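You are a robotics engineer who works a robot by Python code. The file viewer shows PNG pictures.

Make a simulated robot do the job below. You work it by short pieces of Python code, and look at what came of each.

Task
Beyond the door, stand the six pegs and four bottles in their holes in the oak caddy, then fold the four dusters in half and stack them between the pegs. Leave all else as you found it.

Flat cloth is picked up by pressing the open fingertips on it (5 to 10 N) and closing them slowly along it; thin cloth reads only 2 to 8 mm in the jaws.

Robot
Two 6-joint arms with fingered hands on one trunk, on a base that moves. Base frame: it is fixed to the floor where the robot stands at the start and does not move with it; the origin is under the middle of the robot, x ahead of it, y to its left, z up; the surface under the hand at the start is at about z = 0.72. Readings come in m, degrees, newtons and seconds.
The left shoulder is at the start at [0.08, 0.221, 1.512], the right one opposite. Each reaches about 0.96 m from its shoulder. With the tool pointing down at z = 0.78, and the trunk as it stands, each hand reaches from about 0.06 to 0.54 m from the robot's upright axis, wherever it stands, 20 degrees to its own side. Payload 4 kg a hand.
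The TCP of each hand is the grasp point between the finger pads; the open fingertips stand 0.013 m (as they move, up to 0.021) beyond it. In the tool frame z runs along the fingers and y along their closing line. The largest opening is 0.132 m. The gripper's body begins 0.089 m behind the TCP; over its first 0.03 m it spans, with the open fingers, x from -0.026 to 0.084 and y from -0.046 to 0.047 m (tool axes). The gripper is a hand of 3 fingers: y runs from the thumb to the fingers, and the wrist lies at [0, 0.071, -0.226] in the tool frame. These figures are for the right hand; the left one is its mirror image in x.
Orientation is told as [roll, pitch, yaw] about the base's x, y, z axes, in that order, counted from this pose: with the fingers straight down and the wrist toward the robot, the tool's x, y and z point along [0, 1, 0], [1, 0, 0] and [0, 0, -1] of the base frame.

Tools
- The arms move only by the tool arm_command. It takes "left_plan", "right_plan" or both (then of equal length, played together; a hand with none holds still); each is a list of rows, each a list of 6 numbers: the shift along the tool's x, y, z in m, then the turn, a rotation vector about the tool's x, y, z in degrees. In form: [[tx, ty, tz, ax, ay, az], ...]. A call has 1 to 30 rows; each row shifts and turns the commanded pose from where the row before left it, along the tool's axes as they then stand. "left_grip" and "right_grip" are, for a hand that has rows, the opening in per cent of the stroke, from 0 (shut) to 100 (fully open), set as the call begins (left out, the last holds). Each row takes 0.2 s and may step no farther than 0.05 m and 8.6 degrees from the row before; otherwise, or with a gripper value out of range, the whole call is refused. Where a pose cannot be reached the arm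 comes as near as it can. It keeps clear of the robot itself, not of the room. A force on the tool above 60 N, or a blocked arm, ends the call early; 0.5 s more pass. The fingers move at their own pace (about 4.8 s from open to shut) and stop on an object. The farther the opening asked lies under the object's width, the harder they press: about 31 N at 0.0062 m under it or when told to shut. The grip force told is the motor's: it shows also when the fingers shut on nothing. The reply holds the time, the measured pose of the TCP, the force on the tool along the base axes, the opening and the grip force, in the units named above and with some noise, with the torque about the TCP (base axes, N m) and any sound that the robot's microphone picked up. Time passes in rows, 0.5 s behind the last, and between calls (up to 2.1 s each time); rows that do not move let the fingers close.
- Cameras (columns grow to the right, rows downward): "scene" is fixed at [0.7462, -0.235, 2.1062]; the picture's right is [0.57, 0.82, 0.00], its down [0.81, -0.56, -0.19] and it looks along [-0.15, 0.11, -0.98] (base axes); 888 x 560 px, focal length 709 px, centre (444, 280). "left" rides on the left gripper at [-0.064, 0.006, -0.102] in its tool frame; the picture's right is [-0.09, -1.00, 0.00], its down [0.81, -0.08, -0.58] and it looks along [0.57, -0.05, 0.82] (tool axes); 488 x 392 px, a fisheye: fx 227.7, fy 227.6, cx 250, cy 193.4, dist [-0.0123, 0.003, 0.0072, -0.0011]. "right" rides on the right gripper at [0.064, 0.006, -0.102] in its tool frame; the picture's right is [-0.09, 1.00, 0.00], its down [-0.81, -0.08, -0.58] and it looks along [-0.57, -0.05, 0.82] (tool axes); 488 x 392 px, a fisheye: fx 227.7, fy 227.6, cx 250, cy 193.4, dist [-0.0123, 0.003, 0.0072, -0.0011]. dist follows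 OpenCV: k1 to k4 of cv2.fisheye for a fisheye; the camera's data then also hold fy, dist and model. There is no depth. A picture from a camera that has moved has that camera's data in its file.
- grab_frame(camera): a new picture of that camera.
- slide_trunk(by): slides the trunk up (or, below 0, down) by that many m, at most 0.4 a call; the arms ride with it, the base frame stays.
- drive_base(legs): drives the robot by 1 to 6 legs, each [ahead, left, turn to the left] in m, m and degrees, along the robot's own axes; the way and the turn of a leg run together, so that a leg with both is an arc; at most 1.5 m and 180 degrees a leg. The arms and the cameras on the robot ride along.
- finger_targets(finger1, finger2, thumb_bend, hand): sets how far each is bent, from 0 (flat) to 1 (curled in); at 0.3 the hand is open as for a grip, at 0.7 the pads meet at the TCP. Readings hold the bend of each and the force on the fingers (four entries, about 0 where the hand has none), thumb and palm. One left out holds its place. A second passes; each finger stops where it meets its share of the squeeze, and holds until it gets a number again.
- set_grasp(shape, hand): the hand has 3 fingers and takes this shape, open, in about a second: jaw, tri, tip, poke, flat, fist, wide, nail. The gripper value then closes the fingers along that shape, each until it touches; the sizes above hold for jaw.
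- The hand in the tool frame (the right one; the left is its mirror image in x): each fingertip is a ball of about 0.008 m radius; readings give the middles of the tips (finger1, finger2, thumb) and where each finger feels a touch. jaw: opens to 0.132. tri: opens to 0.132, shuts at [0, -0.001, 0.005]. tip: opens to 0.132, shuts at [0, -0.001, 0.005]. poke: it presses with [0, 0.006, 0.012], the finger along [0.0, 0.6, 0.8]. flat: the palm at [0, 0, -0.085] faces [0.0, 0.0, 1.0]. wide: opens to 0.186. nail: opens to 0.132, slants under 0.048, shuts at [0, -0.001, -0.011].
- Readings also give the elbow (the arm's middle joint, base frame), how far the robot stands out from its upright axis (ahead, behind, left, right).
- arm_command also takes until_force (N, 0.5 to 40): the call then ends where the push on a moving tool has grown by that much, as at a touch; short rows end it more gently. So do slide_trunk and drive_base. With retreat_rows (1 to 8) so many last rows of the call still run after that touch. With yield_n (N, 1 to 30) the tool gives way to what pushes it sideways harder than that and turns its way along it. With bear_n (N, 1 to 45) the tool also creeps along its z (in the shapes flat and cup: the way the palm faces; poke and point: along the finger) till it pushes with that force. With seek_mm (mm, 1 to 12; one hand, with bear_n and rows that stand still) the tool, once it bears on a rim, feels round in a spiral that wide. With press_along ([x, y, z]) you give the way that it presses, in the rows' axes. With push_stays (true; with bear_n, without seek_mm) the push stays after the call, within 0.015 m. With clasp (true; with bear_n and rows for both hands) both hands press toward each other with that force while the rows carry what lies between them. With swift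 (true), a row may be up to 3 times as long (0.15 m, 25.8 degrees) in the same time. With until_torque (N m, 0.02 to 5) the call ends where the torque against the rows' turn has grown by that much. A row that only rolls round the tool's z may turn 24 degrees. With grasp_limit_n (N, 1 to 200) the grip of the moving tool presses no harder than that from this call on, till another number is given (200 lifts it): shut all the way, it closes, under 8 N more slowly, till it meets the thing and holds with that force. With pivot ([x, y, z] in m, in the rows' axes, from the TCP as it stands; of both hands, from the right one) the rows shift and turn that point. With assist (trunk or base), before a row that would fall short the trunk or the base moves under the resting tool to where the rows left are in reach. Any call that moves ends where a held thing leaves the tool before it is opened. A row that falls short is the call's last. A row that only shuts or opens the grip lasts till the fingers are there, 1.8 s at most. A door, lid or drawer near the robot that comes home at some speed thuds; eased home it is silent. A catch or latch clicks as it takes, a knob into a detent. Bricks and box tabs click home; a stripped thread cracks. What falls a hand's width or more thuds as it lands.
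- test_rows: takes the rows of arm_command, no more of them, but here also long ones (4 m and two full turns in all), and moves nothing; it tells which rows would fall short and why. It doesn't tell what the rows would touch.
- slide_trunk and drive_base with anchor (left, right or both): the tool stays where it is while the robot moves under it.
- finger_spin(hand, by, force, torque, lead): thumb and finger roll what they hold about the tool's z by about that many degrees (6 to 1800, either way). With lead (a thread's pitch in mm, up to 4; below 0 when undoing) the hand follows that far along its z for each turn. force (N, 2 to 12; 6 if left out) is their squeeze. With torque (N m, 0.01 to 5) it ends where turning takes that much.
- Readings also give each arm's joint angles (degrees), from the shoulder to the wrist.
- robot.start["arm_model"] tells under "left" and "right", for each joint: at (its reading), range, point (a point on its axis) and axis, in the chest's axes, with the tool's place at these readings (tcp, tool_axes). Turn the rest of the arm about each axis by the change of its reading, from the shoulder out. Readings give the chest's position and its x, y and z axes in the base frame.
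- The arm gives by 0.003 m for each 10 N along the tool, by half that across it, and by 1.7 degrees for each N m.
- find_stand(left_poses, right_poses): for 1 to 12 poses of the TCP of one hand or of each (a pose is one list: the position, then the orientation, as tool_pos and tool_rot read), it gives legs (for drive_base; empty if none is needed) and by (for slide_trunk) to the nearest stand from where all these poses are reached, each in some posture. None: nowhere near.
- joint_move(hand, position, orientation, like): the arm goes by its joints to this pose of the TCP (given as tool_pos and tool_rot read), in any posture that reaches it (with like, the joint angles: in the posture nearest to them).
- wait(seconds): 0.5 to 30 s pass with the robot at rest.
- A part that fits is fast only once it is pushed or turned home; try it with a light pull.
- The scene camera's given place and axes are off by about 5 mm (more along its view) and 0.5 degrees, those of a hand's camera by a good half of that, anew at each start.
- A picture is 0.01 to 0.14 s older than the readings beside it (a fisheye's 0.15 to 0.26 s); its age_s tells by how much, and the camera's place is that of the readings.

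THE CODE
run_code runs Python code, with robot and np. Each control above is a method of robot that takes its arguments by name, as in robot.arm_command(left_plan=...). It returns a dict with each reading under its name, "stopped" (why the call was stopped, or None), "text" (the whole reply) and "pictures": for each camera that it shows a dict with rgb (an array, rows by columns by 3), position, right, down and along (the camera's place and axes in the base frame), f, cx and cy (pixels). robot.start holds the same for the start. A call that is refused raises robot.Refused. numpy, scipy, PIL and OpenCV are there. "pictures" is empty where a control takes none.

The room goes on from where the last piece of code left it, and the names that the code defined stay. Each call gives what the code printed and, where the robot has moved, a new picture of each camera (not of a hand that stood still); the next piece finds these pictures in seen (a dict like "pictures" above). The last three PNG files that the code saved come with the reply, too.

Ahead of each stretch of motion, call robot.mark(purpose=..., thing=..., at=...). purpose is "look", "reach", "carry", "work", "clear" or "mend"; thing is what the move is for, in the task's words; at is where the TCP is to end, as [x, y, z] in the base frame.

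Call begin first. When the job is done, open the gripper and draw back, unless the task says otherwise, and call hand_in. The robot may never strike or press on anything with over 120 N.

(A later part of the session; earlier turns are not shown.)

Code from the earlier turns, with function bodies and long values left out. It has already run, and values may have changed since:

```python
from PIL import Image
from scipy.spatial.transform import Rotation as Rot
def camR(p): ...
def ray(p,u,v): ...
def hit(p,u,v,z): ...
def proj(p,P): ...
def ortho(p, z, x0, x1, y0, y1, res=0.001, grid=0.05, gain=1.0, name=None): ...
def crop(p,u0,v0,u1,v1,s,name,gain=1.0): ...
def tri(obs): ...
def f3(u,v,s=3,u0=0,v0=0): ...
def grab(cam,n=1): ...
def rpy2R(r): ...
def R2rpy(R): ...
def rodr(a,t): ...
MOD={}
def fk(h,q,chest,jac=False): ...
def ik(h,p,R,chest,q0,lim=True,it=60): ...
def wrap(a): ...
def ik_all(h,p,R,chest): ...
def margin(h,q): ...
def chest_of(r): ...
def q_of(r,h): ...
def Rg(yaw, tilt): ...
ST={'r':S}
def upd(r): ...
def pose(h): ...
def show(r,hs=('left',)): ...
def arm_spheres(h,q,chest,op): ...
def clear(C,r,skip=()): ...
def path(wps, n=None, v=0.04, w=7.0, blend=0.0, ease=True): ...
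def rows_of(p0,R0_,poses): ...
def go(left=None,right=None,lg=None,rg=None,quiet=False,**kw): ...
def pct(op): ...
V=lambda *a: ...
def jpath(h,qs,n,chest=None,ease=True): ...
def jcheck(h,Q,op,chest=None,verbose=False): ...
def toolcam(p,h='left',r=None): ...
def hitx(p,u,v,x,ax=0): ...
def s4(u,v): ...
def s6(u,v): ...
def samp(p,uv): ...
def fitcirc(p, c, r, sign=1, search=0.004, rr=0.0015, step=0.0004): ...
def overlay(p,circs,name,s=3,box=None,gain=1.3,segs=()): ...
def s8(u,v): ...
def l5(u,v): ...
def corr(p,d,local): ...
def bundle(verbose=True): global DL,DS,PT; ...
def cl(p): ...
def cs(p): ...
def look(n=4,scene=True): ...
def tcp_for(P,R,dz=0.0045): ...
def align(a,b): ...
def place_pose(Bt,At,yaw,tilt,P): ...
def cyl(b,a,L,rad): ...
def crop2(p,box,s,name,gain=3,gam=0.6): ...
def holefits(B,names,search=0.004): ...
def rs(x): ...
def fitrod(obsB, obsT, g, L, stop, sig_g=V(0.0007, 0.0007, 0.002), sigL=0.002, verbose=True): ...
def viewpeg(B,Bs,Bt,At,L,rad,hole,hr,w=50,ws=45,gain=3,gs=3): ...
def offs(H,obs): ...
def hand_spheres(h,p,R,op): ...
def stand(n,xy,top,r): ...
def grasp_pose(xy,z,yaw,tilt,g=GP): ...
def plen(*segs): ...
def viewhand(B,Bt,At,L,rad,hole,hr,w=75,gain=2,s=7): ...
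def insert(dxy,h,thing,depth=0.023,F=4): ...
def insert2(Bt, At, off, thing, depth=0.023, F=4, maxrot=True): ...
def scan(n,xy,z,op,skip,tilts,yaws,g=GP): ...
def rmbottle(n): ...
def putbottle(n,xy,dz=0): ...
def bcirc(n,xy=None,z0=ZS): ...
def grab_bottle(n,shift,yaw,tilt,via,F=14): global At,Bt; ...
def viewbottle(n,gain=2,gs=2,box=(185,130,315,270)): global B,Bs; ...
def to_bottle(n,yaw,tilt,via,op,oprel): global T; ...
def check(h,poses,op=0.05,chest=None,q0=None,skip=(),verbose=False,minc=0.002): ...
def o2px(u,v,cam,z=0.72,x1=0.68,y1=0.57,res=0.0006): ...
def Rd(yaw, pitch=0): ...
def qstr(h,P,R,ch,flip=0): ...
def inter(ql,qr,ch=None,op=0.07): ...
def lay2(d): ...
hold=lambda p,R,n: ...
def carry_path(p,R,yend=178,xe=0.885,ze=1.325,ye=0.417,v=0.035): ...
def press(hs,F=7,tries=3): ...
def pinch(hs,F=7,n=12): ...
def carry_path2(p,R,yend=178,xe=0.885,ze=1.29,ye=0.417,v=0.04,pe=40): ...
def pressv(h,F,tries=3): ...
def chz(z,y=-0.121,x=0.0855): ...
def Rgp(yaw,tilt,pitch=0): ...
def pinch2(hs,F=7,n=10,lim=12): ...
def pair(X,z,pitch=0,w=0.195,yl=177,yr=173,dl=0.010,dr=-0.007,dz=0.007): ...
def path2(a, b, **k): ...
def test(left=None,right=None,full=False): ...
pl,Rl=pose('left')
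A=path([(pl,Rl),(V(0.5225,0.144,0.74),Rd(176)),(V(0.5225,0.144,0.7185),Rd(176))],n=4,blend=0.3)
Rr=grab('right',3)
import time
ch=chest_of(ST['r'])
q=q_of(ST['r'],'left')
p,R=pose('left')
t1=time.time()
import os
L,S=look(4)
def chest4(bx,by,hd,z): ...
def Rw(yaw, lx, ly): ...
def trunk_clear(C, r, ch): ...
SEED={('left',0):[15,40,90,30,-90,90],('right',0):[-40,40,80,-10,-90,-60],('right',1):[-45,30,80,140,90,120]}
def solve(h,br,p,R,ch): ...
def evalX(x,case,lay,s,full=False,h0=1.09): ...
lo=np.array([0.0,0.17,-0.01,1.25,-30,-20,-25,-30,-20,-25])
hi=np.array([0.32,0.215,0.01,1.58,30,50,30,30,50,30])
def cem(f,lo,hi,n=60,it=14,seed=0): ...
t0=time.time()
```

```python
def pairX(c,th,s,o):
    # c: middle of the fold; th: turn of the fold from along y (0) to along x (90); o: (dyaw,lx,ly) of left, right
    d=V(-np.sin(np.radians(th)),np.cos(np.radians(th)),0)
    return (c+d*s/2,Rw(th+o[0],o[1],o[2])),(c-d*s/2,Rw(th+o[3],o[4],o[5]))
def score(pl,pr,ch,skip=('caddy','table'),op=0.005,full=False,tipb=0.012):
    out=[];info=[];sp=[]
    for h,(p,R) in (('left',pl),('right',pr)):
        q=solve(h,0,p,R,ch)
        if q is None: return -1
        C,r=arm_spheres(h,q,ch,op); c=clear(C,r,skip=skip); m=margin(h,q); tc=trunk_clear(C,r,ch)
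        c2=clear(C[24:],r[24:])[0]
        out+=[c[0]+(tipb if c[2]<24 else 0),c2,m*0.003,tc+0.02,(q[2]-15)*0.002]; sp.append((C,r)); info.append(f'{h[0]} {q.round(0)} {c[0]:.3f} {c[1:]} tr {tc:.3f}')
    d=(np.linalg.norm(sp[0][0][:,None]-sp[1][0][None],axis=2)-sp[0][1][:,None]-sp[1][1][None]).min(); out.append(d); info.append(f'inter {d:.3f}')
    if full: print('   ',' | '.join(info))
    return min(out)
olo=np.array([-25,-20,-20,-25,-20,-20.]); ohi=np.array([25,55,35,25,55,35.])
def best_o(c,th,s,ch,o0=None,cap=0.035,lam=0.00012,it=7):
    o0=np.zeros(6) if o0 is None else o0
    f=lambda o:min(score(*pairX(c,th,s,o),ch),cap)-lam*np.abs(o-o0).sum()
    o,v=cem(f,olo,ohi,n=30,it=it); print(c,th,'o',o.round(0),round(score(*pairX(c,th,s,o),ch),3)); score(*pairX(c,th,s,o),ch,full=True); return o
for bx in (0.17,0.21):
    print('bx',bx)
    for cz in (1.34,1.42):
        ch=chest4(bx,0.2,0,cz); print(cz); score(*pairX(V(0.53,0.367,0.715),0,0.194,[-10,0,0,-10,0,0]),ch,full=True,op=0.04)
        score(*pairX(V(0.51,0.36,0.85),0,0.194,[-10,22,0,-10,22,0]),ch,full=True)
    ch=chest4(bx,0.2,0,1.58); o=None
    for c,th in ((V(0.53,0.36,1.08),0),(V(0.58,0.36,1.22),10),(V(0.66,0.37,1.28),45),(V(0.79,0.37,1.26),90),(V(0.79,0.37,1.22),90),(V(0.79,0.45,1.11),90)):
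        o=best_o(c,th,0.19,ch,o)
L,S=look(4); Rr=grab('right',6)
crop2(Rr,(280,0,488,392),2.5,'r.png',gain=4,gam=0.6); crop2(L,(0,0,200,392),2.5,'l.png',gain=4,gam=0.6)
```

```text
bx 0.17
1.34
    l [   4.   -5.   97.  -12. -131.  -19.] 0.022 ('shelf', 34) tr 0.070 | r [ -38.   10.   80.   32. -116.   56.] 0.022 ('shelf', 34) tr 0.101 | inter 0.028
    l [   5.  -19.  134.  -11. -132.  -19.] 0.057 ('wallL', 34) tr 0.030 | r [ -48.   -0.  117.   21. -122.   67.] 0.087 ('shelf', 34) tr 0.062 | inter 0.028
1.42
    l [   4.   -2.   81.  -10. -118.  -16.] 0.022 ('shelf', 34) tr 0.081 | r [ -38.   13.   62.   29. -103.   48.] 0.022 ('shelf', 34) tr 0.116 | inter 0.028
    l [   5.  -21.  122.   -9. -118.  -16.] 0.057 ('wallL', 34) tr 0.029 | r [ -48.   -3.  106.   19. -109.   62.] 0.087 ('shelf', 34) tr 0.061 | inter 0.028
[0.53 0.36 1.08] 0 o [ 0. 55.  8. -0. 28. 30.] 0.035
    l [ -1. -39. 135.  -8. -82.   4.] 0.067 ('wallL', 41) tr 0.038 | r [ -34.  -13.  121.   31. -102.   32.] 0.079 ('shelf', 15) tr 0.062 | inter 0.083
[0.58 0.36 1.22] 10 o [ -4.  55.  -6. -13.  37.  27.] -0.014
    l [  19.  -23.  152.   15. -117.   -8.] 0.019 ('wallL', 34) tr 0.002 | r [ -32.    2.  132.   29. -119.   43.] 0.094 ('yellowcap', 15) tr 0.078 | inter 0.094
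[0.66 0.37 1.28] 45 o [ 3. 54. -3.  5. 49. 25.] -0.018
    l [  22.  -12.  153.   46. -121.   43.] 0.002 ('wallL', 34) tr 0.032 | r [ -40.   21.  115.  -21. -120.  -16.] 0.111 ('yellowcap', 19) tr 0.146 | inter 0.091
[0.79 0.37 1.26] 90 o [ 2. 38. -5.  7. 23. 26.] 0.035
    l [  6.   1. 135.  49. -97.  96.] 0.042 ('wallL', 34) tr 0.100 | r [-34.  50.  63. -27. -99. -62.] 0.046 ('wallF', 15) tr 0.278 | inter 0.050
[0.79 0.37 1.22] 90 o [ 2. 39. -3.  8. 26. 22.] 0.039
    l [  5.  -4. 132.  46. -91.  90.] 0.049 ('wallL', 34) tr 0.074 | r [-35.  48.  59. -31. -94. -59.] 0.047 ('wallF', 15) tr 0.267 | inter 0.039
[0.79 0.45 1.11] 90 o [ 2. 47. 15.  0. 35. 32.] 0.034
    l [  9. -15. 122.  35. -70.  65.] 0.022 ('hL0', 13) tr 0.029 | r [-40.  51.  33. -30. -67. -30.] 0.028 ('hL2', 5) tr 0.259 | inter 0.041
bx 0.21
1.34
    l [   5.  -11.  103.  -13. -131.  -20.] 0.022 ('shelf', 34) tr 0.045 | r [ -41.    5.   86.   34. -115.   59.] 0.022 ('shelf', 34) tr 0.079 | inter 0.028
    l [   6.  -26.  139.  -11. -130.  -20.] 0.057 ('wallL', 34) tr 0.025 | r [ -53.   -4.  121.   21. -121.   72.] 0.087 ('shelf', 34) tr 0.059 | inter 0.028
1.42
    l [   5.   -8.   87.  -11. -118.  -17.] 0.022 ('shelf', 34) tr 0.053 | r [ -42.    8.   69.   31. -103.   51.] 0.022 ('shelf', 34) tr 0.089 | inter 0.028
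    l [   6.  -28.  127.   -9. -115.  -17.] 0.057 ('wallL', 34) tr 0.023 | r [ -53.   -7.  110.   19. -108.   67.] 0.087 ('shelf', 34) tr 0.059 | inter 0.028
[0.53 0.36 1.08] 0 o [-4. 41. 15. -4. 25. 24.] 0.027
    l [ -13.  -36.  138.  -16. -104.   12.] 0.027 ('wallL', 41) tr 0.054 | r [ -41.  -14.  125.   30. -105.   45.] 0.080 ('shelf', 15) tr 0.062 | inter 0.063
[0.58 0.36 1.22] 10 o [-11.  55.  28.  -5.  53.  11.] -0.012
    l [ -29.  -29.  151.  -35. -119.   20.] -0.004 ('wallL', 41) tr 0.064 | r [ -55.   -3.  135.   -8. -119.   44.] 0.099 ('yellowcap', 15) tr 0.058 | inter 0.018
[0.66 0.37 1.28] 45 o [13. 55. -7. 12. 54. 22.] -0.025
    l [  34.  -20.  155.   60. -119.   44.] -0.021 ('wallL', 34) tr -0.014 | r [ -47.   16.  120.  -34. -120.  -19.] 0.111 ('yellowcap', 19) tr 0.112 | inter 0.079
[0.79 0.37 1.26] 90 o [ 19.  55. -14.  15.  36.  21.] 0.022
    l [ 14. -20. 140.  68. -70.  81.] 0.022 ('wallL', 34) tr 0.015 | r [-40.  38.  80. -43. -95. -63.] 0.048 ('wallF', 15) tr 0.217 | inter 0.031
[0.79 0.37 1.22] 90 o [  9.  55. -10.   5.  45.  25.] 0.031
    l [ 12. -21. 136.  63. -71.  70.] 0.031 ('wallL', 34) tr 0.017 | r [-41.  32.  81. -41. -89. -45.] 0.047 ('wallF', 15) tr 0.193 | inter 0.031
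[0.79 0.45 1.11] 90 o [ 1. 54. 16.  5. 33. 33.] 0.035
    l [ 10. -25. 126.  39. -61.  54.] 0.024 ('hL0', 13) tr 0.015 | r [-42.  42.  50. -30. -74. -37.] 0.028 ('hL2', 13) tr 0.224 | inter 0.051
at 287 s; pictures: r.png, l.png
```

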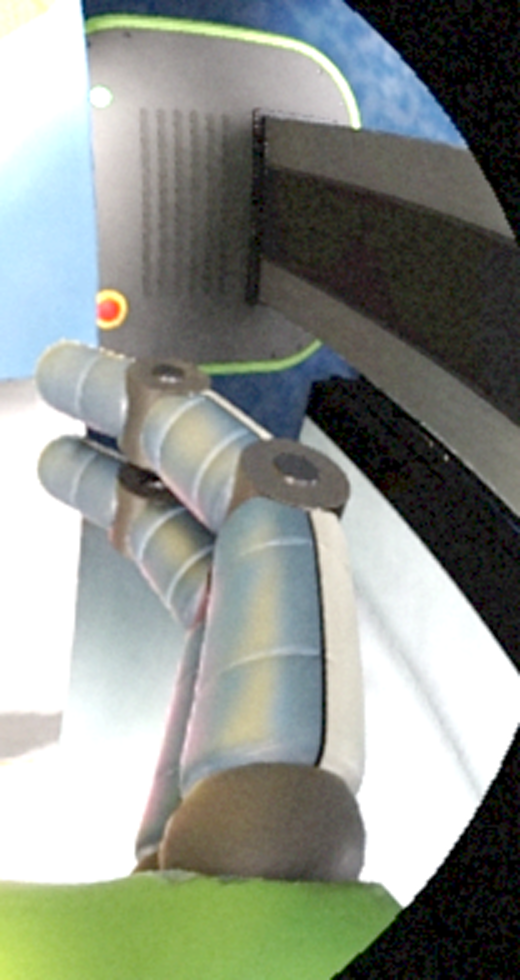

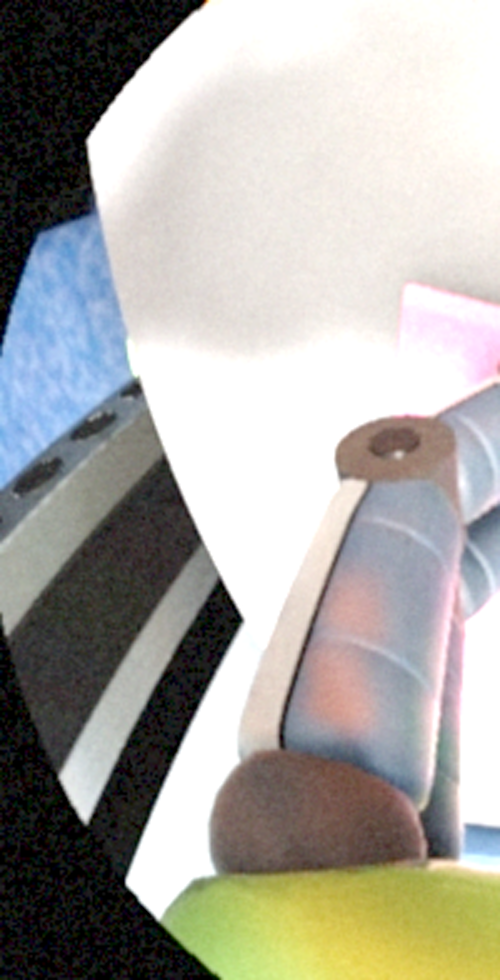

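```python
from scipy.optimize import minimize
def terms(h,p,R,ch,q0,op=0.005,skip=('table',)):
    q,e=ik(h,p,R,ch,q0,lim=False,it=25)
    C,r=arm_spheres(h,q,ch,op); rg=MOD[h]['rng']
    c1=clear(C[:24],r[:24],skip=('table','caddy','shelf') if (p[2]<0.75 or (p[0]>0.65 and p[2]>1.05)) else ())[0]; c2=clear(C[24:],r[24:])[0]
    mg=np.minimum(q-rg[:,0],rg[:,1]-q)
    return q,C,r,np.r_[c1+0.012,c2,mg*0.0035,trunk_clear(C,r,ch)+0.01,(q[2]-15)*0.002,0.1-e*20]
def pair_terms(c,th,s,o,ch,qs,op=0.005):
    (pl,Rl),(pr,Rr_)=pairX(c,th,s,o)
    ql,Cl,rl,tl=terms('left',pl,Rl,ch,qs[0],op); qr,Cr,rr,tr=terms('right',pr,Rr_,ch,qs[1],op)
    d=(np.linalg.norm(Cl[:,None]-Cr[None],axis=2)-rl[:,None]-rr[None]).min()
    return (ql,qr),np.r_[tl,tr,d]
NAMES=[h+n for h in 'LR' for n in ['tip','body','j1','j2','j4','j5','j6','j7','trunk','ext','ik']]+['inter']
def opt_pose(c,th,s,ch,o0,oref,bounds,cap=0.036,lam=2e-6,qs=None):
    if qs is None:
        pl,pr=pairX(c,th,s,o0); qs=(solve('left',0,*pl,ch),solve('right',0,*pr,ch))
        qs=tuple(np.array(SEED[(h,0)],float) if q is None else q for h,q in zip(('left','right'),qs))
    def f(o):
        _,t=pair_terms(c,th,s,o,ch,qs); return 1e4*((np.maximum(cap-t,0)**2).sum()*10+lam*0.05*((o-oref)**2).sum())
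    res=minimize(f,o0,method='L-BFGS-B',bounds=bounds,options=dict(eps=0.5,maxiter=25))
    q,t=pair_terms(c,th,s,res.x,ch,qs); k=np.argsort(t)[:3]
    print(np.round(c,3),th,'o',res.x.round(0),'L',q[0].round(0),'R',q[1].round(0),[(NAMES[i],round(float(t[i]),3)) for i in k]); return res.x,q
Bw=[(-25,100),(-20,60),(-25,40)]*2; Bn=[(-20,25),(-10,45),(-20,35)]*2
for bx,cz in ((0.15,1.50),(0.15,1.58),(0.19,1.58)):
    ch=chest4(bx,0.195,0,cz); print('bx',bx,'cz',cz)
    if cz<1.55: opt_pose(V(0.53,0.367,0.715),0,0.194,ch,np.array([10,0,0,10,0,0.]),np.zeros(6),[(-15,15),(0,0),(-2,2)]*2)
    o=np.array([10,20,0,10,20,0.])
    for c,th,B in ((V(0.51,0.36,0.85+max(0,cz-1.5)),0,Bw),(V(0.535,0.355,1.05),0,Bw),(V(0.58,0.36,1.20),15,Bw),(V(0.66,0.375,1.275),50,Bw),(V(0.77,0.38,1.27),85,Bw),(V(0.79,0.365,1.225),90,Bn),(V(0.79,0.45,1.11),90,Bn)):
        o,q=opt_pose(c,th,0.19,ch,np.clip(o,[b[0] for b in B],[b[1] for b in B]),o*0.7,B)
```

```text
bx 0.15 cz 1.5
[0.53  0.367 0.715] 0 o [ 10.   0.  -1. -15.   0.   2.] L [   9.    8.   54.    1. -102.    1.] R [-36.  33.  12.  33. -75.  33.] [('Rext', -0.006), ('Rbody', 0.021), ('Lbody', 0.022)]
[0.51 0.36 0.85] 0 o [ 8. 23.  3.  9. 24. 11.] L [   7.  -19.  107.    0. -105.    1.] R [-45.  -3.  93.  14. -97.  35.] [('Lj6', 0.036), ('Ltrunk', 0.037), ('inter', 0.037)]
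[0.535 0.355 1.05 ] 0 o [-25.  60.   8. -12.  54.  36.] L [-12. -37. 139. -28. -86.  -4.] R [-38. -23. 128.  27. -70.  32.] [('Lj4', 0.028), ('Lbody', 0.035), ('Ltrunk', 0.063)]
[0.58 0.36 1.2 ] 15 o [-25.  60.  40. -22.  50.  40.] L [ -32.  -16.  145.  -60. -124.    2.] R [ -27.   -1.  136.   35. -105.   37.] [('Lj6', -0.032), ('Lj4', 0.006), ('Rj6', 0.036)]
[0.66  0.375 1.275] 50 o [100.  60.  40. -25.  60.  40.] L [-22. -31. 154. -36. -37. 151.] R [ -32.   21.  121.    7. -110.    8.] [('Lj4', -0.025), ('Lbody', 0.015), ('Rj6', 0.019)]
[0.77 0.38 1.27] 85 o [100.  60.  35. -24.  45.  39.] L [ -28.  -12.  137.  -74.  -42. -150.] R [ -32.   45.   83.   -9. -105.  -26.] [('Lj4', 0.036), ('Rj6', 0.036), ('inter', 0.036)]
[0.79  0.365 1.225] 90 o [ 25.  31.  14. -10.  22.  35.] L [ -8.  11. 137.  18. -99. 121.] R [ -29.   57.   58.  -11. -105.  -50.] [('Rj6', 0.036), ('Lj4', 0.036), ('inter', 0.036)]
[0.79 0.45 1.11] 90 o [25. 34. 23. -0. 29. 33.] L [  2.  -5. 129.  18. -78. 102.] R [-37.  59.  33. -22. -76. -40.] [('Rext', 0.036), ('Ltip', 0.036), ('Rtip', 0.041)]
bx 0.15 cz 1.58
[0.51 0.36 0.93] 0 o [ 8. 23.  4.  9. 24. 10.] L [   7.  -19.  107.    0. -105.    1.] R [-45.  -3.  92.  14. -98.  35.] [('Lj6', 0.036), ('inter', 0.036), ('Ltrunk', 0.037)]
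[0.535 0.355 1.05 ] 0 o [ 8. 39.  6.  1. 31. 17.] L [   4.  -25.  129.   -1. -105.    4.] R [ -41.   -7.  114.   17. -105.   39.] [('Lj6', 0.036), ('Rj6', 0.036), ('Ltrunk', 0.039)]
[0.58 0.36 1.2 ] 15 o [ 12.  55.  40. -17.  56.  37.] L [ -25.  -24.  142.  -29. -106.   44.] R [-32. -10. 130.  22. -88.  27.] [('Lj4', 0.018), ('Lbody', 0.026), ('Lj6', 0.03)]
[0.66  0.375 1.275] 50 o [ -8.  60.  40. -17.  53.  40.] L [ -23.  -16.  148.  -25. -107.   49.] R [ -32.   17.  114.    5. -105.   -0.] [('Lj4', -0.005), ('Lj6', 0.027), ('Rj6', 0.036)]
[0.77 0.38 1.27] 85 o [ -8.  56.  40. -24.  31.  37.] L [-22.  -5. 137. -13. -90.  78.] R [ -29.   48.   68.   -4. -105.  -30.] [('Rj6', 0.036), ('Lj4', 0.036), ('inter', 0.036)]
[0.79  0.365 1.225] 90 o [ -6.  40.  27. -18.  19.  27.] L [-15.   2. 130.   5. -97.  89.] R [-30.  61.  38. -12. -99. -41.] [('inter', 0.036), ('Rext', 0.045), ('Rtip', 0.054)]
[0.79 0.45 1.11] 90 o [-13.  45.  34.  23.  32.  35.] L [ -6.  -9. 118.   3. -76.  70.] R [-39.  53.  25. -41. -53. -41.] [('Rext', 0.02), ('inter', 0.026), ('Rbody', 0.034)]
bx 0.19 cz 1.58
[0.51 0.36 0.93] 0 o [ 7. 22.  5.  9. 27. 11.] L [   6.  -24.  111.   -2. -105.    2.] R [-52.  -9.  98.  12. -94.  41.] [('Ltrunk', 0.036), ('Lj6', 0.036), ('inter', 0.036)]
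[0.535 0.355 1.05 ] 0 o [ 7. 37.  7.  3. 31. 16.] L [   3.  -30.  132.   -2. -105.    5.] R [ -46.  -10.  118.   16. -105.   43.] [('Lj6', 0.036), ('Rj6', 0.036), ('Ltrunk', 0.039)]
[0.58 0.36 1.2 ] 15 o [100.  60.  34. -25.  60.  40.] L [ -8. -52. 143.  13. -20.  87.] R [-35. -19. 133.  26. -74.  30.] [('Lj4', 0.015), ('Lbody', 0.035), ('Rj4', 0.049)]
[0.66  0.375 1.275] 50 o [100.  60.  33. -25.  60.  40.] L [ -23.  -46.  147.  -62.  -21. -173.] R [-35.   9. 122.   5. -98.   9.] [('Lbody', -0.018), ('Lj7', -0.005), ('Lj4', -0.001)]
[0.77 0.38 1.27] 85 o [ 96.  46.  33. -20.  41.  39.] L [ -32.  -17.  137.  -66.  -53. -156.] R [ -33.   36.   87.  -10. -101.  -28.] [('Lbody', 0.035), ('Lj4', 0.036), ('inter', 0.036)]
[0.79  0.365 1.225] 90 o [ 25.  44.  30. -14.  18.  35.] L [-22. -12. 137.  -6. -67. 116.] R [ -29.   49.   61.   -7. -105.  -46.] [('Lj4', 0.036), ('inter', 0.036), ('Rj6', 0.036)]
[0.79 0.45 1.11] 90 o [ 25.  44.  30. -14.  18.  35.] L [ -2. -21. 123.  14. -46.  93.] R [-36.  55.  30.  -7. -80. -37.] [('Rik', -0.103), ('Rext', 0.03), ('Ltip', 0.04)]
at 287 s; pictures: none, as the robot has not moved
```

```python
def Ro(yaw,lx,ly): return Rw(yaw,lx,ly)
def opt_hand(h,p,ch,o0,oref,bounds,other=None,cap=0.04,lam=1e-7,op=0.005,q0=None):
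    if q0 is None: q0=solve(h,0,p,Ro(*o0),ch)
    if q0 is None: q0=np.array(SEED[(h,0)],float)
    def tt(o):
        q,C,r,t=terms(h,p,Ro(*o),ch,q0,op)
        if other is not None: t=np.r_[t,(np.linalg.norm(C[:,None]-other[0][None],axis=2)-r[:,None]-other[1][None]).min()]
        return q,C,r,t
    f=lambda o:1e4*((np.maximum(cap-tt(o)[3],0)**2).sum()*10+lam*((o-oref)**2).sum())
    res=minimize(f,o0,method='L-BFGS-B',bounds=bounds,options=dict(eps=0.5,maxiter=25))
    return (res.x,)+tt(res.x)
NM=['tip','body','j1','j2','j4','j5','j6','j7','trunk','ext','ik','inter']
def key(pl,pr,ch,ol,orr,dy=35,pick=False,op=0.005,quiet=False):
    d=pl-pr; th=np.degrees(np.arctan2(-d[0],d[1]))
    B=[(th-15,th+15),(-1,1),(-2,2)] if pick else [(th-dy,th+dy),(-10,55),(-20,38)]
    cl_=lambda o:np.clip(o,[b[0] for b in B],[b[1] for b in B])
    ref=np.array([th,0,0.]); a=None;b=None; ol=cl_(ol); orr=cl_(orr)
    for k in range(2):
        a=opt_hand('left',pl,ch,ol,ref,B,None if b is None else b[2:4],op=op); ol=a[0]
        b=opt_hand('right',pr,ch,orr,ref,B,a[2:4],op=op); orr=b[0]
    s=''
    for n,x in (('L',a),('R',b)):
        k=np.argsort(x[4])[:2]; s+=f' {n} o{x[0].round(0)} q{x[1].round(0)} '+','.join(f'{NM[i]}:{x[4][i]:.3f}' for i in k)
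    if not quiet: print(f'th{th:.0f}',s)
    return ol,orr
KEYS=[(V(0.51,0.455,0.93),V(0.51,0.265,0.93)),(V(0.555,0.45,1.10),V(0.555,0.26,1.10)),(V(0.595,0.45,1.21),V(0.62,0.265,1.24)),(V(0.64,0.44,1.25),V(0.77,0.305,1.285)),(V(0.695,0.375,1.26),V(0.885,0.365,1.27)),(V(0.695,0.365,1.225),V(0.885,0.365,1.225)),(V(0.695,0.45,1.11),V(0.885,0.45,1.11)),(V(0.695,0.475,1.235),V(0.885,0.475,1.235)),(V(0.695,0.385,1.12),V(0.885,0.385,1.12))]
for bx,by,hd,cp,cz in ((0.13,0.17,18,1.41,1.52),(0.13,0.16,28,1.39,1.52),(0.16,0.17,24,1.42,1.55)):
    print('stand',bx,by,hd)
    key(V(0.53,0.464,0.715),V(0.53,0.27,0.715),chest4(bx,by,hd,cp),np.array([10,0,0.]),np.array([10,0,0.]),pick=True,op=0.04)
    ol=np.array([10,25,0.]);orr=np.array([10,25,10.]); ch=chest4(bx,by,hd,cz)
    for pl_,pr_ in KEYS: ol,orr=key(pl_,pr_,ch,ol,orr,dy=(20 if pl_[0]>0.69 else 35))
```

```text
stand 0.13 0.17 18
th-0  L o[15.  1.  1.] q[  -9.   16.   60.    4. -115.    7.] j6:0.001,body:0.023 R o[-15.   1.   2.] q[ -21.    7.   72.   33. -102.   53.] body:0.023,inter:0.032
th-0  L o[ 5. 34.  5.] q[ -12.  -11.  109.   -2. -104.   -1.] j6:0.040,inter:0.040 R o[ 1. 21. 13.] q[ -27.  -10.  109.   22. -104.   45.] j6:0.040,inter:0.040
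th-0  L o[14. 55. 13.] q[ -16.  -12.  132.   -3. -104.   11.] j6:0.040,j4:0.052 R o[-20.  34.  24.] q[ -18.  -12.  134.   33. -104.   56.] j6:0.040,j4:0.045
th8  L o[43. 55. 38.] q[ -28.    1.  135.  -16. -111.   40.] j6:0.014,j4:0.043 R o[-27.  43.  38.] q[  -5.   -1.  141.   49. -106.   60.] j4:0.021,j6:0.033
th44  L o[76. 51. 35.] q[ -23.    9.  133.    2. -104.   68.] j6:0.040,inter:0.046 R o[ 9. 55. 38.] q[  -9.   21.  121.   22. -113.   22.] j6:0.007,inter:0.046
th87  L o[107.  21.  -5.] q[ -11.   30.  112.   48. -104.  121.] body:0.040,j6:0.040 R o[100.  29.  32.] q[ -15.   45.   83.  -26. -103.  -66.] inter:0.040,j6:0.041
th90  L o[104.  17.  -7.] q[ -12.   29.  106.   50. -104.  119.] j6:0.040,body:0.040 R o[98. 20. 35.] q[ -13.   46.   75.  -17. -104.  -65.] j6:0.040,inter:0.055
th90  L o[95. 15. 29.] q[ -19.   23.   98.   11. -104.   94.] tip:0.039,j6:0.040 R o[96. 12. 35.] q[-17.  58.  35. -13. -83. -55.] body:0.037,inter:0.038
th90  L o[107.  29.  21.] q[ -11.   23.  117.   24. -104.  101.] body:0.040,j6:0.040 R o[95. 11. 32.] q[-19.  68.  35. -14. -97. -56.] ext:0.040,body:0.054
th90  L o[110.  55.  -4.] q[ -9.  -1. 111.  60. -59.  73.] tip:0.035,body:0.039 R o[110.  25.   0.] q[-25.  57.  34. -53. -92. -59.] tip:0.027,ext:0.038
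stand 0.13 0.16 28
th-0  L o[15.  1.  1.] q[ -18.   23.   53.    3. -115.    6.] j6:0.001,body:0.023 R o[-15.   1.   2.] q[ -11.    0.   83.   34. -105.   56.] body:0.023,inter:0.032
th-0  L o[ 6. 34.  5.] q[ -21.   -5.  103.   -2. -104.   -1.] j6:0.040,inter:0.044 R o[-10.  16.  11.] q[ -16.  -13.  112.   29. -104.   55.] j6:0.040,inter:0.044
th-0  L o[13. 55. 15.] q[ -26.   -6.  126.   -6. -104.   10.] j6:0.040,trunk:0.074 R o[-35.  50.  38.] q[ -3. -34. 136.  47. -66.  39.] j4:0.039,trunk:0.049
th8  L o[43. 55. 38.] q[ -34.    6.  128.  -14. -109.   38.] j6:0.020,inter:0.050 R o[-27.  42.  38.] q[   6.   -5.  146.   51. -107.   61.] j4:0.004,j6:0.028
th44  L o[76. 50. 34.] q[ -30.   15.  126.    5. -104.   67.] j6:0.040,inter:0.045 R o[ 9. 55. 38.] q[   1.   17.  128.   22. -116.   23.] j6:-0.002,inter:0.045
th87  L o[107.  21.  -5.] q[ -20.   34.  102.   48. -101.  118.] body:0.039,inter:0.040 R o[67. 49. 38.] q[  -6.   32.  100.  -17. -105.  -32.] j6:0.036,inter:0.037
th90  L o[102.  15.  -7.] q[ -21.   35.   95.   51. -103.  115.] inter:0.040,body:0.040 R o[71. 42. 38.] q[  -4.   32.   95.  -15. -104.  -36.] j6:0.038,inter:0.039
th90  L o[87. 18. 27.] q[ -26.   28.   89.   14. -104.   85.] tip:0.040,j6:0.040 R o[75. 11. 34.] q[ -6.  54.  43.  -4. -99. -41.] tip:0.039,body:0.040
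th90  L o[103.  28.  21.] q[ -20.   30.  107.   24. -104.   97.] body:0.040,j6:0.040 R o[106.   5.  22.] q[ -12.   69.   35.  -23. -102.  -68.] body:0.040,ext:0.040
th90  L o[110.  55.  -4.] q[-18.   5. 104.  61. -59.  71.] tip:0.035,body:0.039 R o[110.  15.  -3.] q[-14.  58.  35. -49. -99. -68.] tip:0.031,body:0.038
stand 0.16 0.17 24
th-0  L o[15.  1.  1.] q[ -15.   16.   59.    4. -113.    6.] j6:0.006,body:0.022 R o[-15.   1.   2.] q[ -17.   -0.   79.   34. -100.   55.] body:0.023,inter:0.032
th-0  L o[ 6. 30.  5.] q[ -17.  -10.  104.   -1. -104.   -0.] j6:0.040,inter:0.046 R o[-8. 10. 11.] q[ -19.  -12.  106.   32. -104.   52.] j6:0.040,inter:0.046
th-0  L o[ 6. 52. 11.] q[ -23.  -13.  128.   -6. -104.    4.] j6:0.039,j4:0.065 R o[-22.  26.  25.] q[ -10.  -18.  135.   39. -104.   58.] j6:0.040,j4:0.043
th8  L o[43. 55. 38.] q[ -34.   -3.  133.  -15. -106.   42.] j6:0.033,j4:0.049 R o[-27.  37.  38.] q[   2.   -9.  144.   53. -107.   61.] j4:0.010,j6:0.029
th44  L o[61. 54. 37.] q[ -31.    5.  131.   -5. -104.   55.] j6:0.040,inter:0.044 R o[ 9. 55. 38.] q[  -5.   12.  129.   21. -111.   23.] j6:0.013,inter:0.044
th87  L o[107.  18.  -5.] q[ -17.   28.  109.   48. -103.  120.] inter:0.039,body:0.039 R o[107.  25.  35.] q[  -9.   36.   95.  -24. -104.  -73.] j6:0.040,inter:0.048
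th90  L o[104.  14.  -5.] q[ -19.   27.  105.   47. -104.  117.] j6:0.040,inter:0.042 R o[105.  20.  33.] q[  -9.   36.   88.  -21. -104.  -71.] j6:0.040,inter:0.042
th90  L o[92. 12. 29.] q[ -25.   22.   94.   11. -104.   92.] tip:0.039,j6:0.040 R o[100.   4.  33.] q[-12.  51.  44. -11. -91. -62.] body:0.040,inter:0.040
th90  L o[108.  24.  21.] q[ -17.   22.  114.   24. -103.  102.] body:0.039,inter:0.040 R o[107.   5.  25.] q[ -16.   61.   47.  -21. -104.  -69.] body:0.039,j6:0.040
th90  L o[110.  55.  -4.] q[-15.  -3. 108.  62. -57.  68.] tip:0.035,body:0.039 R o[110.  13.  -3.] q[-19.  55.  35. -48. -99. -67.] tip:0.031,body:0.038
at 287 s; pictures: none, as the robot has not moved
```

```python
def key(pl,pr,ch,ol,orr,dy=35,pick=False,op=0.005,quiet=False,ret=False):
    d=pl-pr; th=np.degrees(np.arctan2(-d[0],d[1]))
    def BB(t,up=15): return [(t-15,t+up),(-1,1),(-2,2)] if pick else [(t-dy,t+dy),(-10,55),(-20,38)]
    Bl=BB(th+180,28); Br=BB(th)
    cl_=lambda o,B:np.clip(o,[b[0] for b in B],[b[1] for b in B])
    a=None;b=None; ol=cl_(ol,Bl); orr=cl_(orr,Br)
    for k in range(2):
        q0=solve('left',0,pl,Ro(*ol),ch)
        if q0 is not None and q0[5]>90: q0[5]-=360
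        a=opt_hand('left',pl,ch,ol,np.array([th+180,0,0.]),Bl,None if b is None else b[2:4],op=op,q0=q0); ol=a[0]
        b=opt_hand('right',pr,ch,orr,np.array([th,0,0.]),Br,a[2:4],op=op); orr=b[0]
    s=''
    for n,x in (('L',a),('R',b)):
        k=np.argsort(x[4])[:2]; s+=f' {n} o{x[0].round(0)} q{x[1].round(0)} '+','.join(f'{NM[i]}:{x[4][i]:.3f}' for i in k)
    if not quiet: print(f'th{th:.0f}',s)
    return ol,orr
for bx,by,hd,cp,cz in ((0.13,0.18,12,1.43,1.52),(0.13,0.17,22,1.43,1.52),(0.13,0.17,22,1.46,1.46)):
    print('stand',bx,by,hd,cp,cz)
    key(V(0.53,0.455,0.715),V(0.53,0.28,0.715),chest4(bx,by,hd,cp),np.array([205,0,0.]),np.array([0,0,0.]),pick=True,op=0.04)
    ol=np.array([205,5,0.]);orr=np.array([0,25,10.]); ch=chest4(bx,by,hd,cz)
    for pl_,pr_ in KEYS: ol,orr=key(pl_,pr_,ch,ol,orr,dy=(20 if pl_[0]>0.69 else 35))
```

```text
stand 0.13 0.18 12 1.43 1.52
th-0  L o[208.  -1.   2.] q[ -12.   -8.   85.  -28.  -45. -138.] body:0.028,inter:0.045 R o[ 2.  1. -2.] q[ -30.   17.   55.   23. -104.   39.] body:0.022,j6:0.039
th-0  L o[193.  -2.  14.] q[ -18.  -14.  111.  -27.  -61. -161.] j7:0.040,body:0.045 R o[-12.  19.   7.] q[ -31.   -6.  105.   25. -104.   56.] j6:0.040,inter:0.051
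th-0  L o[203.   6.   9.] q[ -17.   -5.  130.  -25.  -83. -161.] j7:0.040,body:0.043 R o[-23.  33.  23.] q[ -22.   -9.  132.   35. -104.   59.] j6:0.040,j4:0.054
th8  L o[211.   8.   4.] q[ -15.   13.  133.  -26. -101. -161.] j7:0.040,body:0.040 R o[-27.  44.  38.] q[ -11.    1.  138.   49. -105.   58.] j4:0.031,j6:0.037
th44  L o[213.   9.   3.] q[ -16.   22.  127.  -27. -104. -160.] j6:0.040,j7:0.043 R o[ 9. 55. 38.] q[ -14.   23.  117.   22. -112.   21.] j6:0.011,inter:0.085
th87  L o[247.  25.   4.] q[ -28.   26.  117.  -51. -104. -120.] j6:0.040,inter:0.040 R o[69. 41. 38.] q[ -19.   43.   83.  -13. -104.  -35.] inter:0.035,j6:0.037
th90  L o[250.  25.  -1.] q[ -27.   22.  116.  -46. -104. -112.] j6:0.040,inter:0.048 R o[97. 19. 35.] q[ -18.   50.   68.  -16. -101.  -65.] inter:0.039,j6:0.049
th90  L o[262.  33.  35.] q[-31.  11.  95. -83. -90. -81.] inter:0.039,tip:0.043 R o[96. 16. 33.] q[-24.  64.  22. -17. -76. -51.] ext:0.015,inter:0.021
th90  L o[250.  18.   2.] q[ -14.   26.  115.  -42. -103. -126.] tip:0.038,body:0.038 R o[110.  10.  38.] q[-24.  65.  39. -14. -87. -68.] inter:0.040,body:0.047
th90  L o[266.  21. -20.] q[ -15.   17.  108.  -22. -104.  -92.] tip:0.038,j6:0.040 R o[110.   1.  36.] q[-16.  59.  35.  -8. -82. -77.] tip:0.015,body:0.032
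stand 0.13 0.17 22 1.43 1.52
th-0  L o[208.  -1.   2.] q[ -21.   -2.   79.  -27.  -44. -140.] body:0.028,inter:0.061 R o[-15.   1.   2.] q[-18.   6.  69.  33. -98.  52.] body:0.023,j6:0.058
th-0  L o[196.  -2.  12.] q[ -25.   -8.  105.  -25.  -62. -161.] j7:0.040,body:0.042 R o[-10.  19.   7.] q[ -24.  -10.  110.   25. -104.   57.] j6:0.040,inter:0.056
th-0  L o[204.   5.   7.] q[ -24.    2.  124.  -23.  -82. -161.] j7:0.040,body:0.041 R o[-27.  26.  34.] q[  -2.  -15.  133.   51. -104.   55.] j6:0.040,trunk:0.048
th8  L o[213.   3.   4.] q[ -24.   20.  122.  -25. -103. -161.] body:0.040,j7:0.040 R o[-27.  43.  38.] q[  -0.   -3.  143.   50. -106.   60.] j4:0.013,j6:0.030
th44  L o[213.   5.   3.] q[ -25.   29.  116.  -26. -104. -160.] j6:0.040,j7:0.043 R o[ 9. 55. 38.] q[  -5.   19.  124.   22. -114.   23.] j6:0.002,j4:0.080
th87  L o[247.  20.   3.] q[ -35.   32.  107.  -48. -104. -121.] j6:0.040,inter:0.052 R o[107.  21.  38.] q[  -8.   44.   86.  -18. -104.  -74.] j6:0.040,inter:0.045
th90  L o[251.  19.   3.] q[ -36.   30.  104.  -49. -104. -114.] j6:0.040,inter:0.043 R o[105.  14.  38.] q[  -6.   45.   78.  -13. -104.  -73.] j6:0.040,inter:0.043
th90  L o[261.  -8.  38.] q[ -36.   39.   56.  -78. -103. -105.] inter:0.025,body:0.031 R o[99. 12. 20.] q[-17.  66.  19. -26. -86. -52.] ext:0.009,inter:0.016
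th90  L o[252.  -1.  22.] q[ -30.   39.   87.  -64. -104. -132.] inter:-0.082,j6:0.040 R o[99. 12. 20.] q[-19.  72.  27. -26. -99. -57.] inter:-0.082,ext:0.024
th90  L o[272.  25. -20.] q[ -24.   21.  101.  -21. -101.  -86.] tip:0.040,inter:0.040 R o[110.   3.  15.] q[-13.  59.  35. -27. -94. -75.] tip:0.020,body:0.035
stand 0.13 0.17 22 1.46 1.46
th-0  L o[208.  -1.   2.] q[ -21.    0.   71.  -30.  -39. -136.] body:0.028,inter:0.045 R o[15.  1. -2.] q[ -23.   15.   52.   18. -103.   29.] body:0.023,j6:0.043
th-0  L o[199.  -1.  10.] q[ -25.   -8.  115.  -24.  -70. -161.] j7:0.040,body:0.040 R o[-7. 26. 14.] q[ -24.  -15.  122.   23. -104.   53.] j6:0.040,inter:0.068
th-0  L o[209.   5.   5.] q[ -24.    8.  128.  -23.  -94. -161.] body:0.040,j7:0.040 R o[-35.  55.  38.] q[-11. -31. 143.  42. -68.  45.] j4:0.015,trunk:0.058
th8  L o[213.  14.   4.] q[ -24.   22.  131.  -25. -102. -161.] body:0.040,j7:0.040 R o[-27.  51.  38.] q[  -3.    1.  150.   45. -108.   63.] j4:-0.010,j6:0.025
th44  L o[213.  14.   3.] q[ -25.   31.  123.  -26. -104. -160.] j6:0.040,j7:0.041 R o[ 9. 55. 38.] q[  -5.   27.  126.   24. -123.   27.] j6:-0.028,j4:0.074
th87  L o[247.  32.  -8.] q[ -31.   32.  118.  -37. -104. -117.] inter:0.039,j6:0.040 R o[69. 54. 38.] q[ -13.   38.  100.  -22. -105.  -34.] inter:0.033,j6:0.036
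th90  L o[250.  31. -14.] q[ -30.   29.  117.  -32. -104. -109.] inter:0.037,j6:0.040 R o[110.  22.  37.] q[  -9.   45.   87.  -20. -104.  -77.] j6:0.040,inter:0.054
th90  L o[266.   7.  29.] q[ -35.   32.   82.  -73. -104. -106.] inter:-0.054,tip:0.039 R o[110.  45.  30.] q[-23.  36.  73. -47. -79. -49.] inter:-0.054,body:0.030
th90  L o[250.  55.  -0.] q[ -22.   14.  126.  -39.  -74. -103.] body:0.034,inter:0.035 R o[107.  12.  20.] q[ -19.   73.   35.  -29. -103.  -68.] body:0.040,ext:0.040
th90  L o[267.  31. -20.] q[ -24.   21.  110.  -22. -101.  -89.] tip:0.039,inter:0.040 R o[110.   3.  10.] q[ -14.   65.   34.  -32. -101.  -78.] tip:0.023,body:0.035
at 287 s; pictures: none, as the robot has not moved
```

```python
def key2(pl,pr,ch,dy=30,pick=False,op=0.005,ol=None,orr=None,cap=0.04,seed=0,it=6):
    d=pl-pr; th=np.degrees(np.arctan2(-d[0],d[1]))
    if pick: lo=np.array([th+165,-1,-2,th-15,-1,-2]); hi=np.array([th+182,1,2,th+15,1,2])
    else: lo=np.array([th+180-dy,-10,-20,th-dy,-10,-20]); hi=np.array([th+180+dy,55,38,th+dy,55,38])
    ref=np.array([th+180,0,0,th,0,0.])
    def ev(o):
        out=[]
        for h,p,oo in (('left',pl,o[:3]),('right',pr,o[3:])):
            q=solve(h,0,p,Ro(*oo),ch)
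            if q is None: return None
            out.append(terms(h,p,Ro(*oo),ch,q,op))
        a,b=out; dd=(np.linalg.norm(a[1][:,None]-b[1][None],axis=2)-a[2][:,None]-b[2][None]).min()
        return a[0],b[0],np.r_[a[3],b[3],dd]
    def f(o):
        e=ev(o)
        if e is None: return -10
        return -((np.maximum(cap-e[2],0)**2).sum()*10+1e-7*((o-ref)**2).sum())
    o,v=cem(f,lo,hi,n=24,it=it,seed=seed); e=ev(o)
    if e is None: print('none'); return None
    k=np.argsort(e[2])[:3]
    print(f'th{th:.0f} o',o.round(0),'L',e[0].round(0),'R',e[1].round(0),','.join(f'{NAMES[i]}:{e[2][i]:.3f}' for i in k)); return o
KEYS2=[(V(0.51,0.455,0.87),V(0.51,0.275,0.87)),(V(0.555,0.45,1.10),V(0.555,0.27,1.10)),(V(0.63,0.45,1.23),V(0.58,0.275,1.21)),(V(0.75,0.44,1.27),V(0.615,0.32,1.25)),(V(0.88,0.365,1.235),V(0.70,0.365,1.235)),(V(0.88,0.45,1.11),V(0.70,0.45,1.11)),(V(0.88,0.475,1.235),V(0.70,0.475,1.235)),(V(0.88,0.385,1.12),V(0.70,0.385,1.12))]
t0=time.time()
for bx,by,hd,cp,cz in ((0.085,0.14,0,1.38,1.50),(0.085,0.19,0,1.42,1.42)):
    print('stand',bx,by,hd,cp,cz)
    key2(V(0.53,0.457,0.715),V(0.53,0.277,0.715),chest4(bx,by,hd,cp),pick=True,op=0.04)
    ch=chest4(bx,by,hd,cz)
    for pl_,pr_ in KEYS2: key2(pl_,pr_,ch,dy=(20 if pr_[0]>0.69 else 35))
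    print(time.time()-t0)
```

```text
stand 0.085 0.14 0 1.38 1.5
th-0 o [165.   1.   2.  -3.   1.   2.] L [ 19. -10.  95.  25. -52. 135.] R [ -38.   34.   36.   26. -100.   39.] Lbody:0.016,Rbody:0.022,Rext:0.042
th-0 o [192.  18.  23.  -9.  11.  17.] L [  -2.  -24.  103.  -57.  -29. -135.] R [-36.  13.  74.  35. -99.  40.] Rbody:0.046,Ltrunk:0.050,inter:0.052
th-0 o [199.  48.  20. -18.  45.  19.] L [   1.  -31.  131.  -67.  -21. -118.] R [ -42.    6.  118.   19. -100.   56.] Ltrunk:0.044,Rj6:0.052,Lj4:0.056
th-16 o [167.  13.  15. -41.  46.  15.] L [  7.  17. 133.   3. -98. 155.] R [ -40.   16.  124.   22. -104.   79.] Rj6:0.039,Lj4:0.049,Lbody:0.049
th-48 o [154.  20.   8. -68.  15.  22.] L [ 10.  32. 113.  19. -91. 149.] R [-31.  33. 105.  50. -98. 116.] inter:0.048,Lbody:0.048,Rj6:0.059
th-90 o [ 95.  35.  -9. -81.  23.  34.] L [ 10.  43.  79.  54. -89.  89.] R [-29.  33.  92.  55. -72. 108.] inter:0.031,Lbody:0.034,Ltip:0.062
th-90 o [  87.   29.   12. -110.   -9.   33.] L [ 10.  42.  66.  32. -89.  71.] R [-33.  47.  48.  61. -54. 132.] inter:0.022,Lbody:0.029,Ltip:0.031
th-90 o [ 110.   22.   15. -110.  -10.   38.] L [ 11.  50.  73.  29. -93.  99.] R [-33.  52.  57.  59. -59. 145.] inter:0.009,Lbody:0.019,Ltip:0.049
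th-90 o [103.  35.  -6. -83.  17.  21.] L [ 11.  36.  72.  54. -77.  81.] R [-33.  35.  76.  46. -69. 108.] Rtip:0.015,Lbody:0.026,inter:0.028
9.997823476791382
stand 0.085 0.19 0 1.42 1.42
th-0 o [166.   1.   2.  -5.   1.   2.] L [ 10. -10.  89.  21. -42. 144.] R [-34.  32.  33.  25. -96.  34.] Lbody:0.016,Rbody:0.022,Rext:0.036
th-0 o [197.   5.  15.  -9.  26.  20.] L [  -8.  -18.  118.  -33.  -61. -153.] R [ -34.   -0.  103.   29. -101.   40.] Lbody:0.048,Rj6:0.049,inter:0.055
th-0 o [145.  55.  35. -15.  50.  33.] L [ -8. -30. 142.  -8. -28. 130.] R [ -30.    1.  133.   31. -103.   45.] Lj4:0.016,Rj6:0.044,Rj4:0.051
th-16 o [150.  23.  12. -51.  41.  29.] L [   5.   25.  139.   16. -107.  150.] R [ -24.   18.  133.   50. -104.   90.] Lj4:0.026,Lj6:0.028,Rj6:0.039
th-48 o [144.  28.   6. -67.  10.  29.] L [  6.  38. 119.  23. -96. 146.] R [ -22.   38.  110.   66. -103.  125.] Rj6:0.041,Lbody:0.041,Lj6:0.066
th-90 o [  84.   36.   -8. -102.   29.   38.] L [  5.  51.  81.  51. -98.  89.] R [-25.  30. 107.  49. -64. 130.] Lbody:0.036,inter:0.036,Lj6:0.059
th-90 o [ 103.   24.   15. -108.  -10.   38.] L [  4.  45.  74.  27. -90.  96.] R [-27.  42.  67.  63. -65. 140.] inter:0.023,Rbody:0.028,Ltip:0.030
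th-90 o [  94.   25.   13. -110.  -10.   38.] L [   7.   58.   73.   32. -106.   93.] R [-30.  52.  71.  55. -69. 156.] Lbody:0.007,inter:0.008,Lj6:0.030
th-90 o [110.  25.  -6. -90.   4.  19.] L [  6.  44.  75.  47. -83. 106.] R [-27.  41.  80.  48. -84. 128.] Rtip:0.015,Lbody:0.027,inter:0.030
19.450971364974976
at 287 s; pictures: none, as the robot has not moved
```

```python
def evp(pl,pr,o,ch,op=0.005):
    out=[]
    for h,p,oo in (('left',pl,o[:3]),('right',pr,o[3:])):
        q=solve(h,0,p,Ro(*oo),ch)
        if q is None: return None
        out.append(terms(h,p,Ro(*oo),ch,q,op))
    a,b=out; D=np.linalg.norm(a[1][:,None]-b[1][None],axis=2)-a[2][:,None]-b[2][None]
    return a[0],b[0],np.r_[a[3],b[3],D.min()],np.unravel_index(D.argmin(),D.shape)
def pshow(e):
    k=np.argsort(e[2])[:4]; return f'L {e[0].round(0)} R {e[1].round(0)} '+','.join(f'{NAMES[i]}:{e[2][i]:.3f}' for i in k)+f' {tuple(int(i) for i in e[3])}'
LAY=[(0.355,1.225,0.005),(0.455,1.108,0.03)]
def flay(x,full=False,s=0.18):
    bx,by,cz=x[:3]; ch=chest4(bx,by,0,cz); c=0
    for k,(y,z,op) in enumerate(LAY):
        o=x[3+6*k:9+6*k]; e=evp(V(0.79+s/2,y,z),V(0.79-s/2,y,z),o,ch,op)
        if e is None: return -10
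        c+=(np.maximum(0.04-e[2],0)**2).sum()*10+1e-7*((o-np.array([90,0,0,-90,0,0]))**2).sum()*(1 if k else 0.3)
        if full: print(o.round(0),pshow(e))
    c+=2e-7*((x[3:9]-x[9:15])**2).sum()
    if full: print('stand',x[:3].round(3),c)
    return -c
lo=np.array([0.04,0.06,1.36]+[70,10,-15,-120,-15,10]*2); hi=np.array([0.09,0.2,1.56]+[115,50,25,-60,45,50]*2)
t0=time.time()
for sd in (0,1):
    x,v=cem(flay,lo,hi,n=60,it=16,seed=sd)
    res=minimize(lambda u:-1e4*flay(lo+u*(hi-lo)),(x-lo)/(hi-lo),method='L-BFGS-B',bounds=[(0,1)]*15,options=dict(eps=0.01,maxiter=25)); x=lo+res.x*(hi-lo); flay(x,True); print(time.time()-t0)
```

```text
[  95.   28.   -2. -114.    9.   28.] L [  1.  49.  60.  43. -80.  87.] R [-22.  33.  84.  48. -65. 139.] Lbody:0.043,inter:0.055,Ltip:0.062,Rtip:0.080 (52, 24)
[ 112.   21.   21. -120.   11.   40.] L [  1.  48.  45.  21. -61.  96.] R [-29.  33.  57.  73. -37. 114.] Ltip:0.020,Rtip:0.034,inter:0.035,Lbody:0.035 (53, 25)
stand [0.045 0.2   1.56 ] 0.005886028162129373
25.489111185073853
[ 93.  27.   4. -79.  18.  40.] L [  8.  54.  56.  40. -88.  82.] R [-28.  40.  69.  68. -67.  93.] Lbody:0.040,inter:0.040,Ltip:0.062,Rtip:0.078 (51, 24)
[ 85.  28.  25. -80.  33.  41.] L [  9.  52.  41.  19. -75.  65.] R [-38.  44.  38.  87. -42.  49.] Ltip:0.025,Rtip:0.029,Rbody:0.039,inter:0.040 (51, 25)
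stand [0.042 0.094 1.534] 0.004092317592033846
46.98085570335388
at 287 s; pictures: none, as the robot has not moved
```

```python
XL=x.copy()
robot.mark(purpose='mend',thing='pink duster (let go of the top layer and brush it flat)',at=[0.52,0.148,0.77])
pl,Rl=pose('left'); Rn=Rd(176)
A=[(pl+V(0,0,0.006),Rn),(pl+V(-0.002,0,0.011),Rn),(pl+V(-0.004,0,0.012),Rn),(pl+V(-0.008,0,0.012),Rn)]
A+=path([A[-1],(pl+V(-0.05,0,0.014),Rn),(pl+V(-0.058,0,0.04),Rn),(V(0.52,0.148,0.785),Rn)],n=10,blend=0.4)
check('left',A,0.03,skip=['table']); t=test(A); assert 'every row' in t
r=go(left=A,lg=pct(0.03))
Rr=grab('right',3); L,S=look(4)
a=ortho(L,0.705,0.40,0.64,-0.08,0.22,res=0.0005,gain=1.2)
c=ortho(S,0.705,0.40,0.64,-0.08,0.22,res=0.0005,gain=1.2)
Image.fromarray(np.hstack([a,c])).save('o.png')
crop2(L,(140,50,400,300),3.5,'l.png',gain=1.4,gam=1.0); crop2(Rr,(100,120,340,340),4,'r.png',gain=1.6,gam=0.9)
```

```text
left: n=14 ik_err=0.0001 jmargin=10 maxjstep=3 clear=(0.101, 'shelf', 25, 13) qend=[ 11. -14. 104.  12. -52. 162.]
every row is in reach
left fingertips at the last pose, as now bent (base frame): [[0.518, 0.16, 0.778], [0.515, 0.136, 0.779], [0.534, 0.147, 0.78]]
t=289.9 stop=None
 left: p=[0.5188, 0.1487, 0.781] rot=[0.2, -0.5, 176.1] F=[0.3, 0.8, -2.5] open=0.0289 gf=0.1 q=[11.0, -14.0, 103.0, 12.0, -52.0, 161.0]
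at 290 s; pictures: scene, left, o.png, l.png, r.png
```

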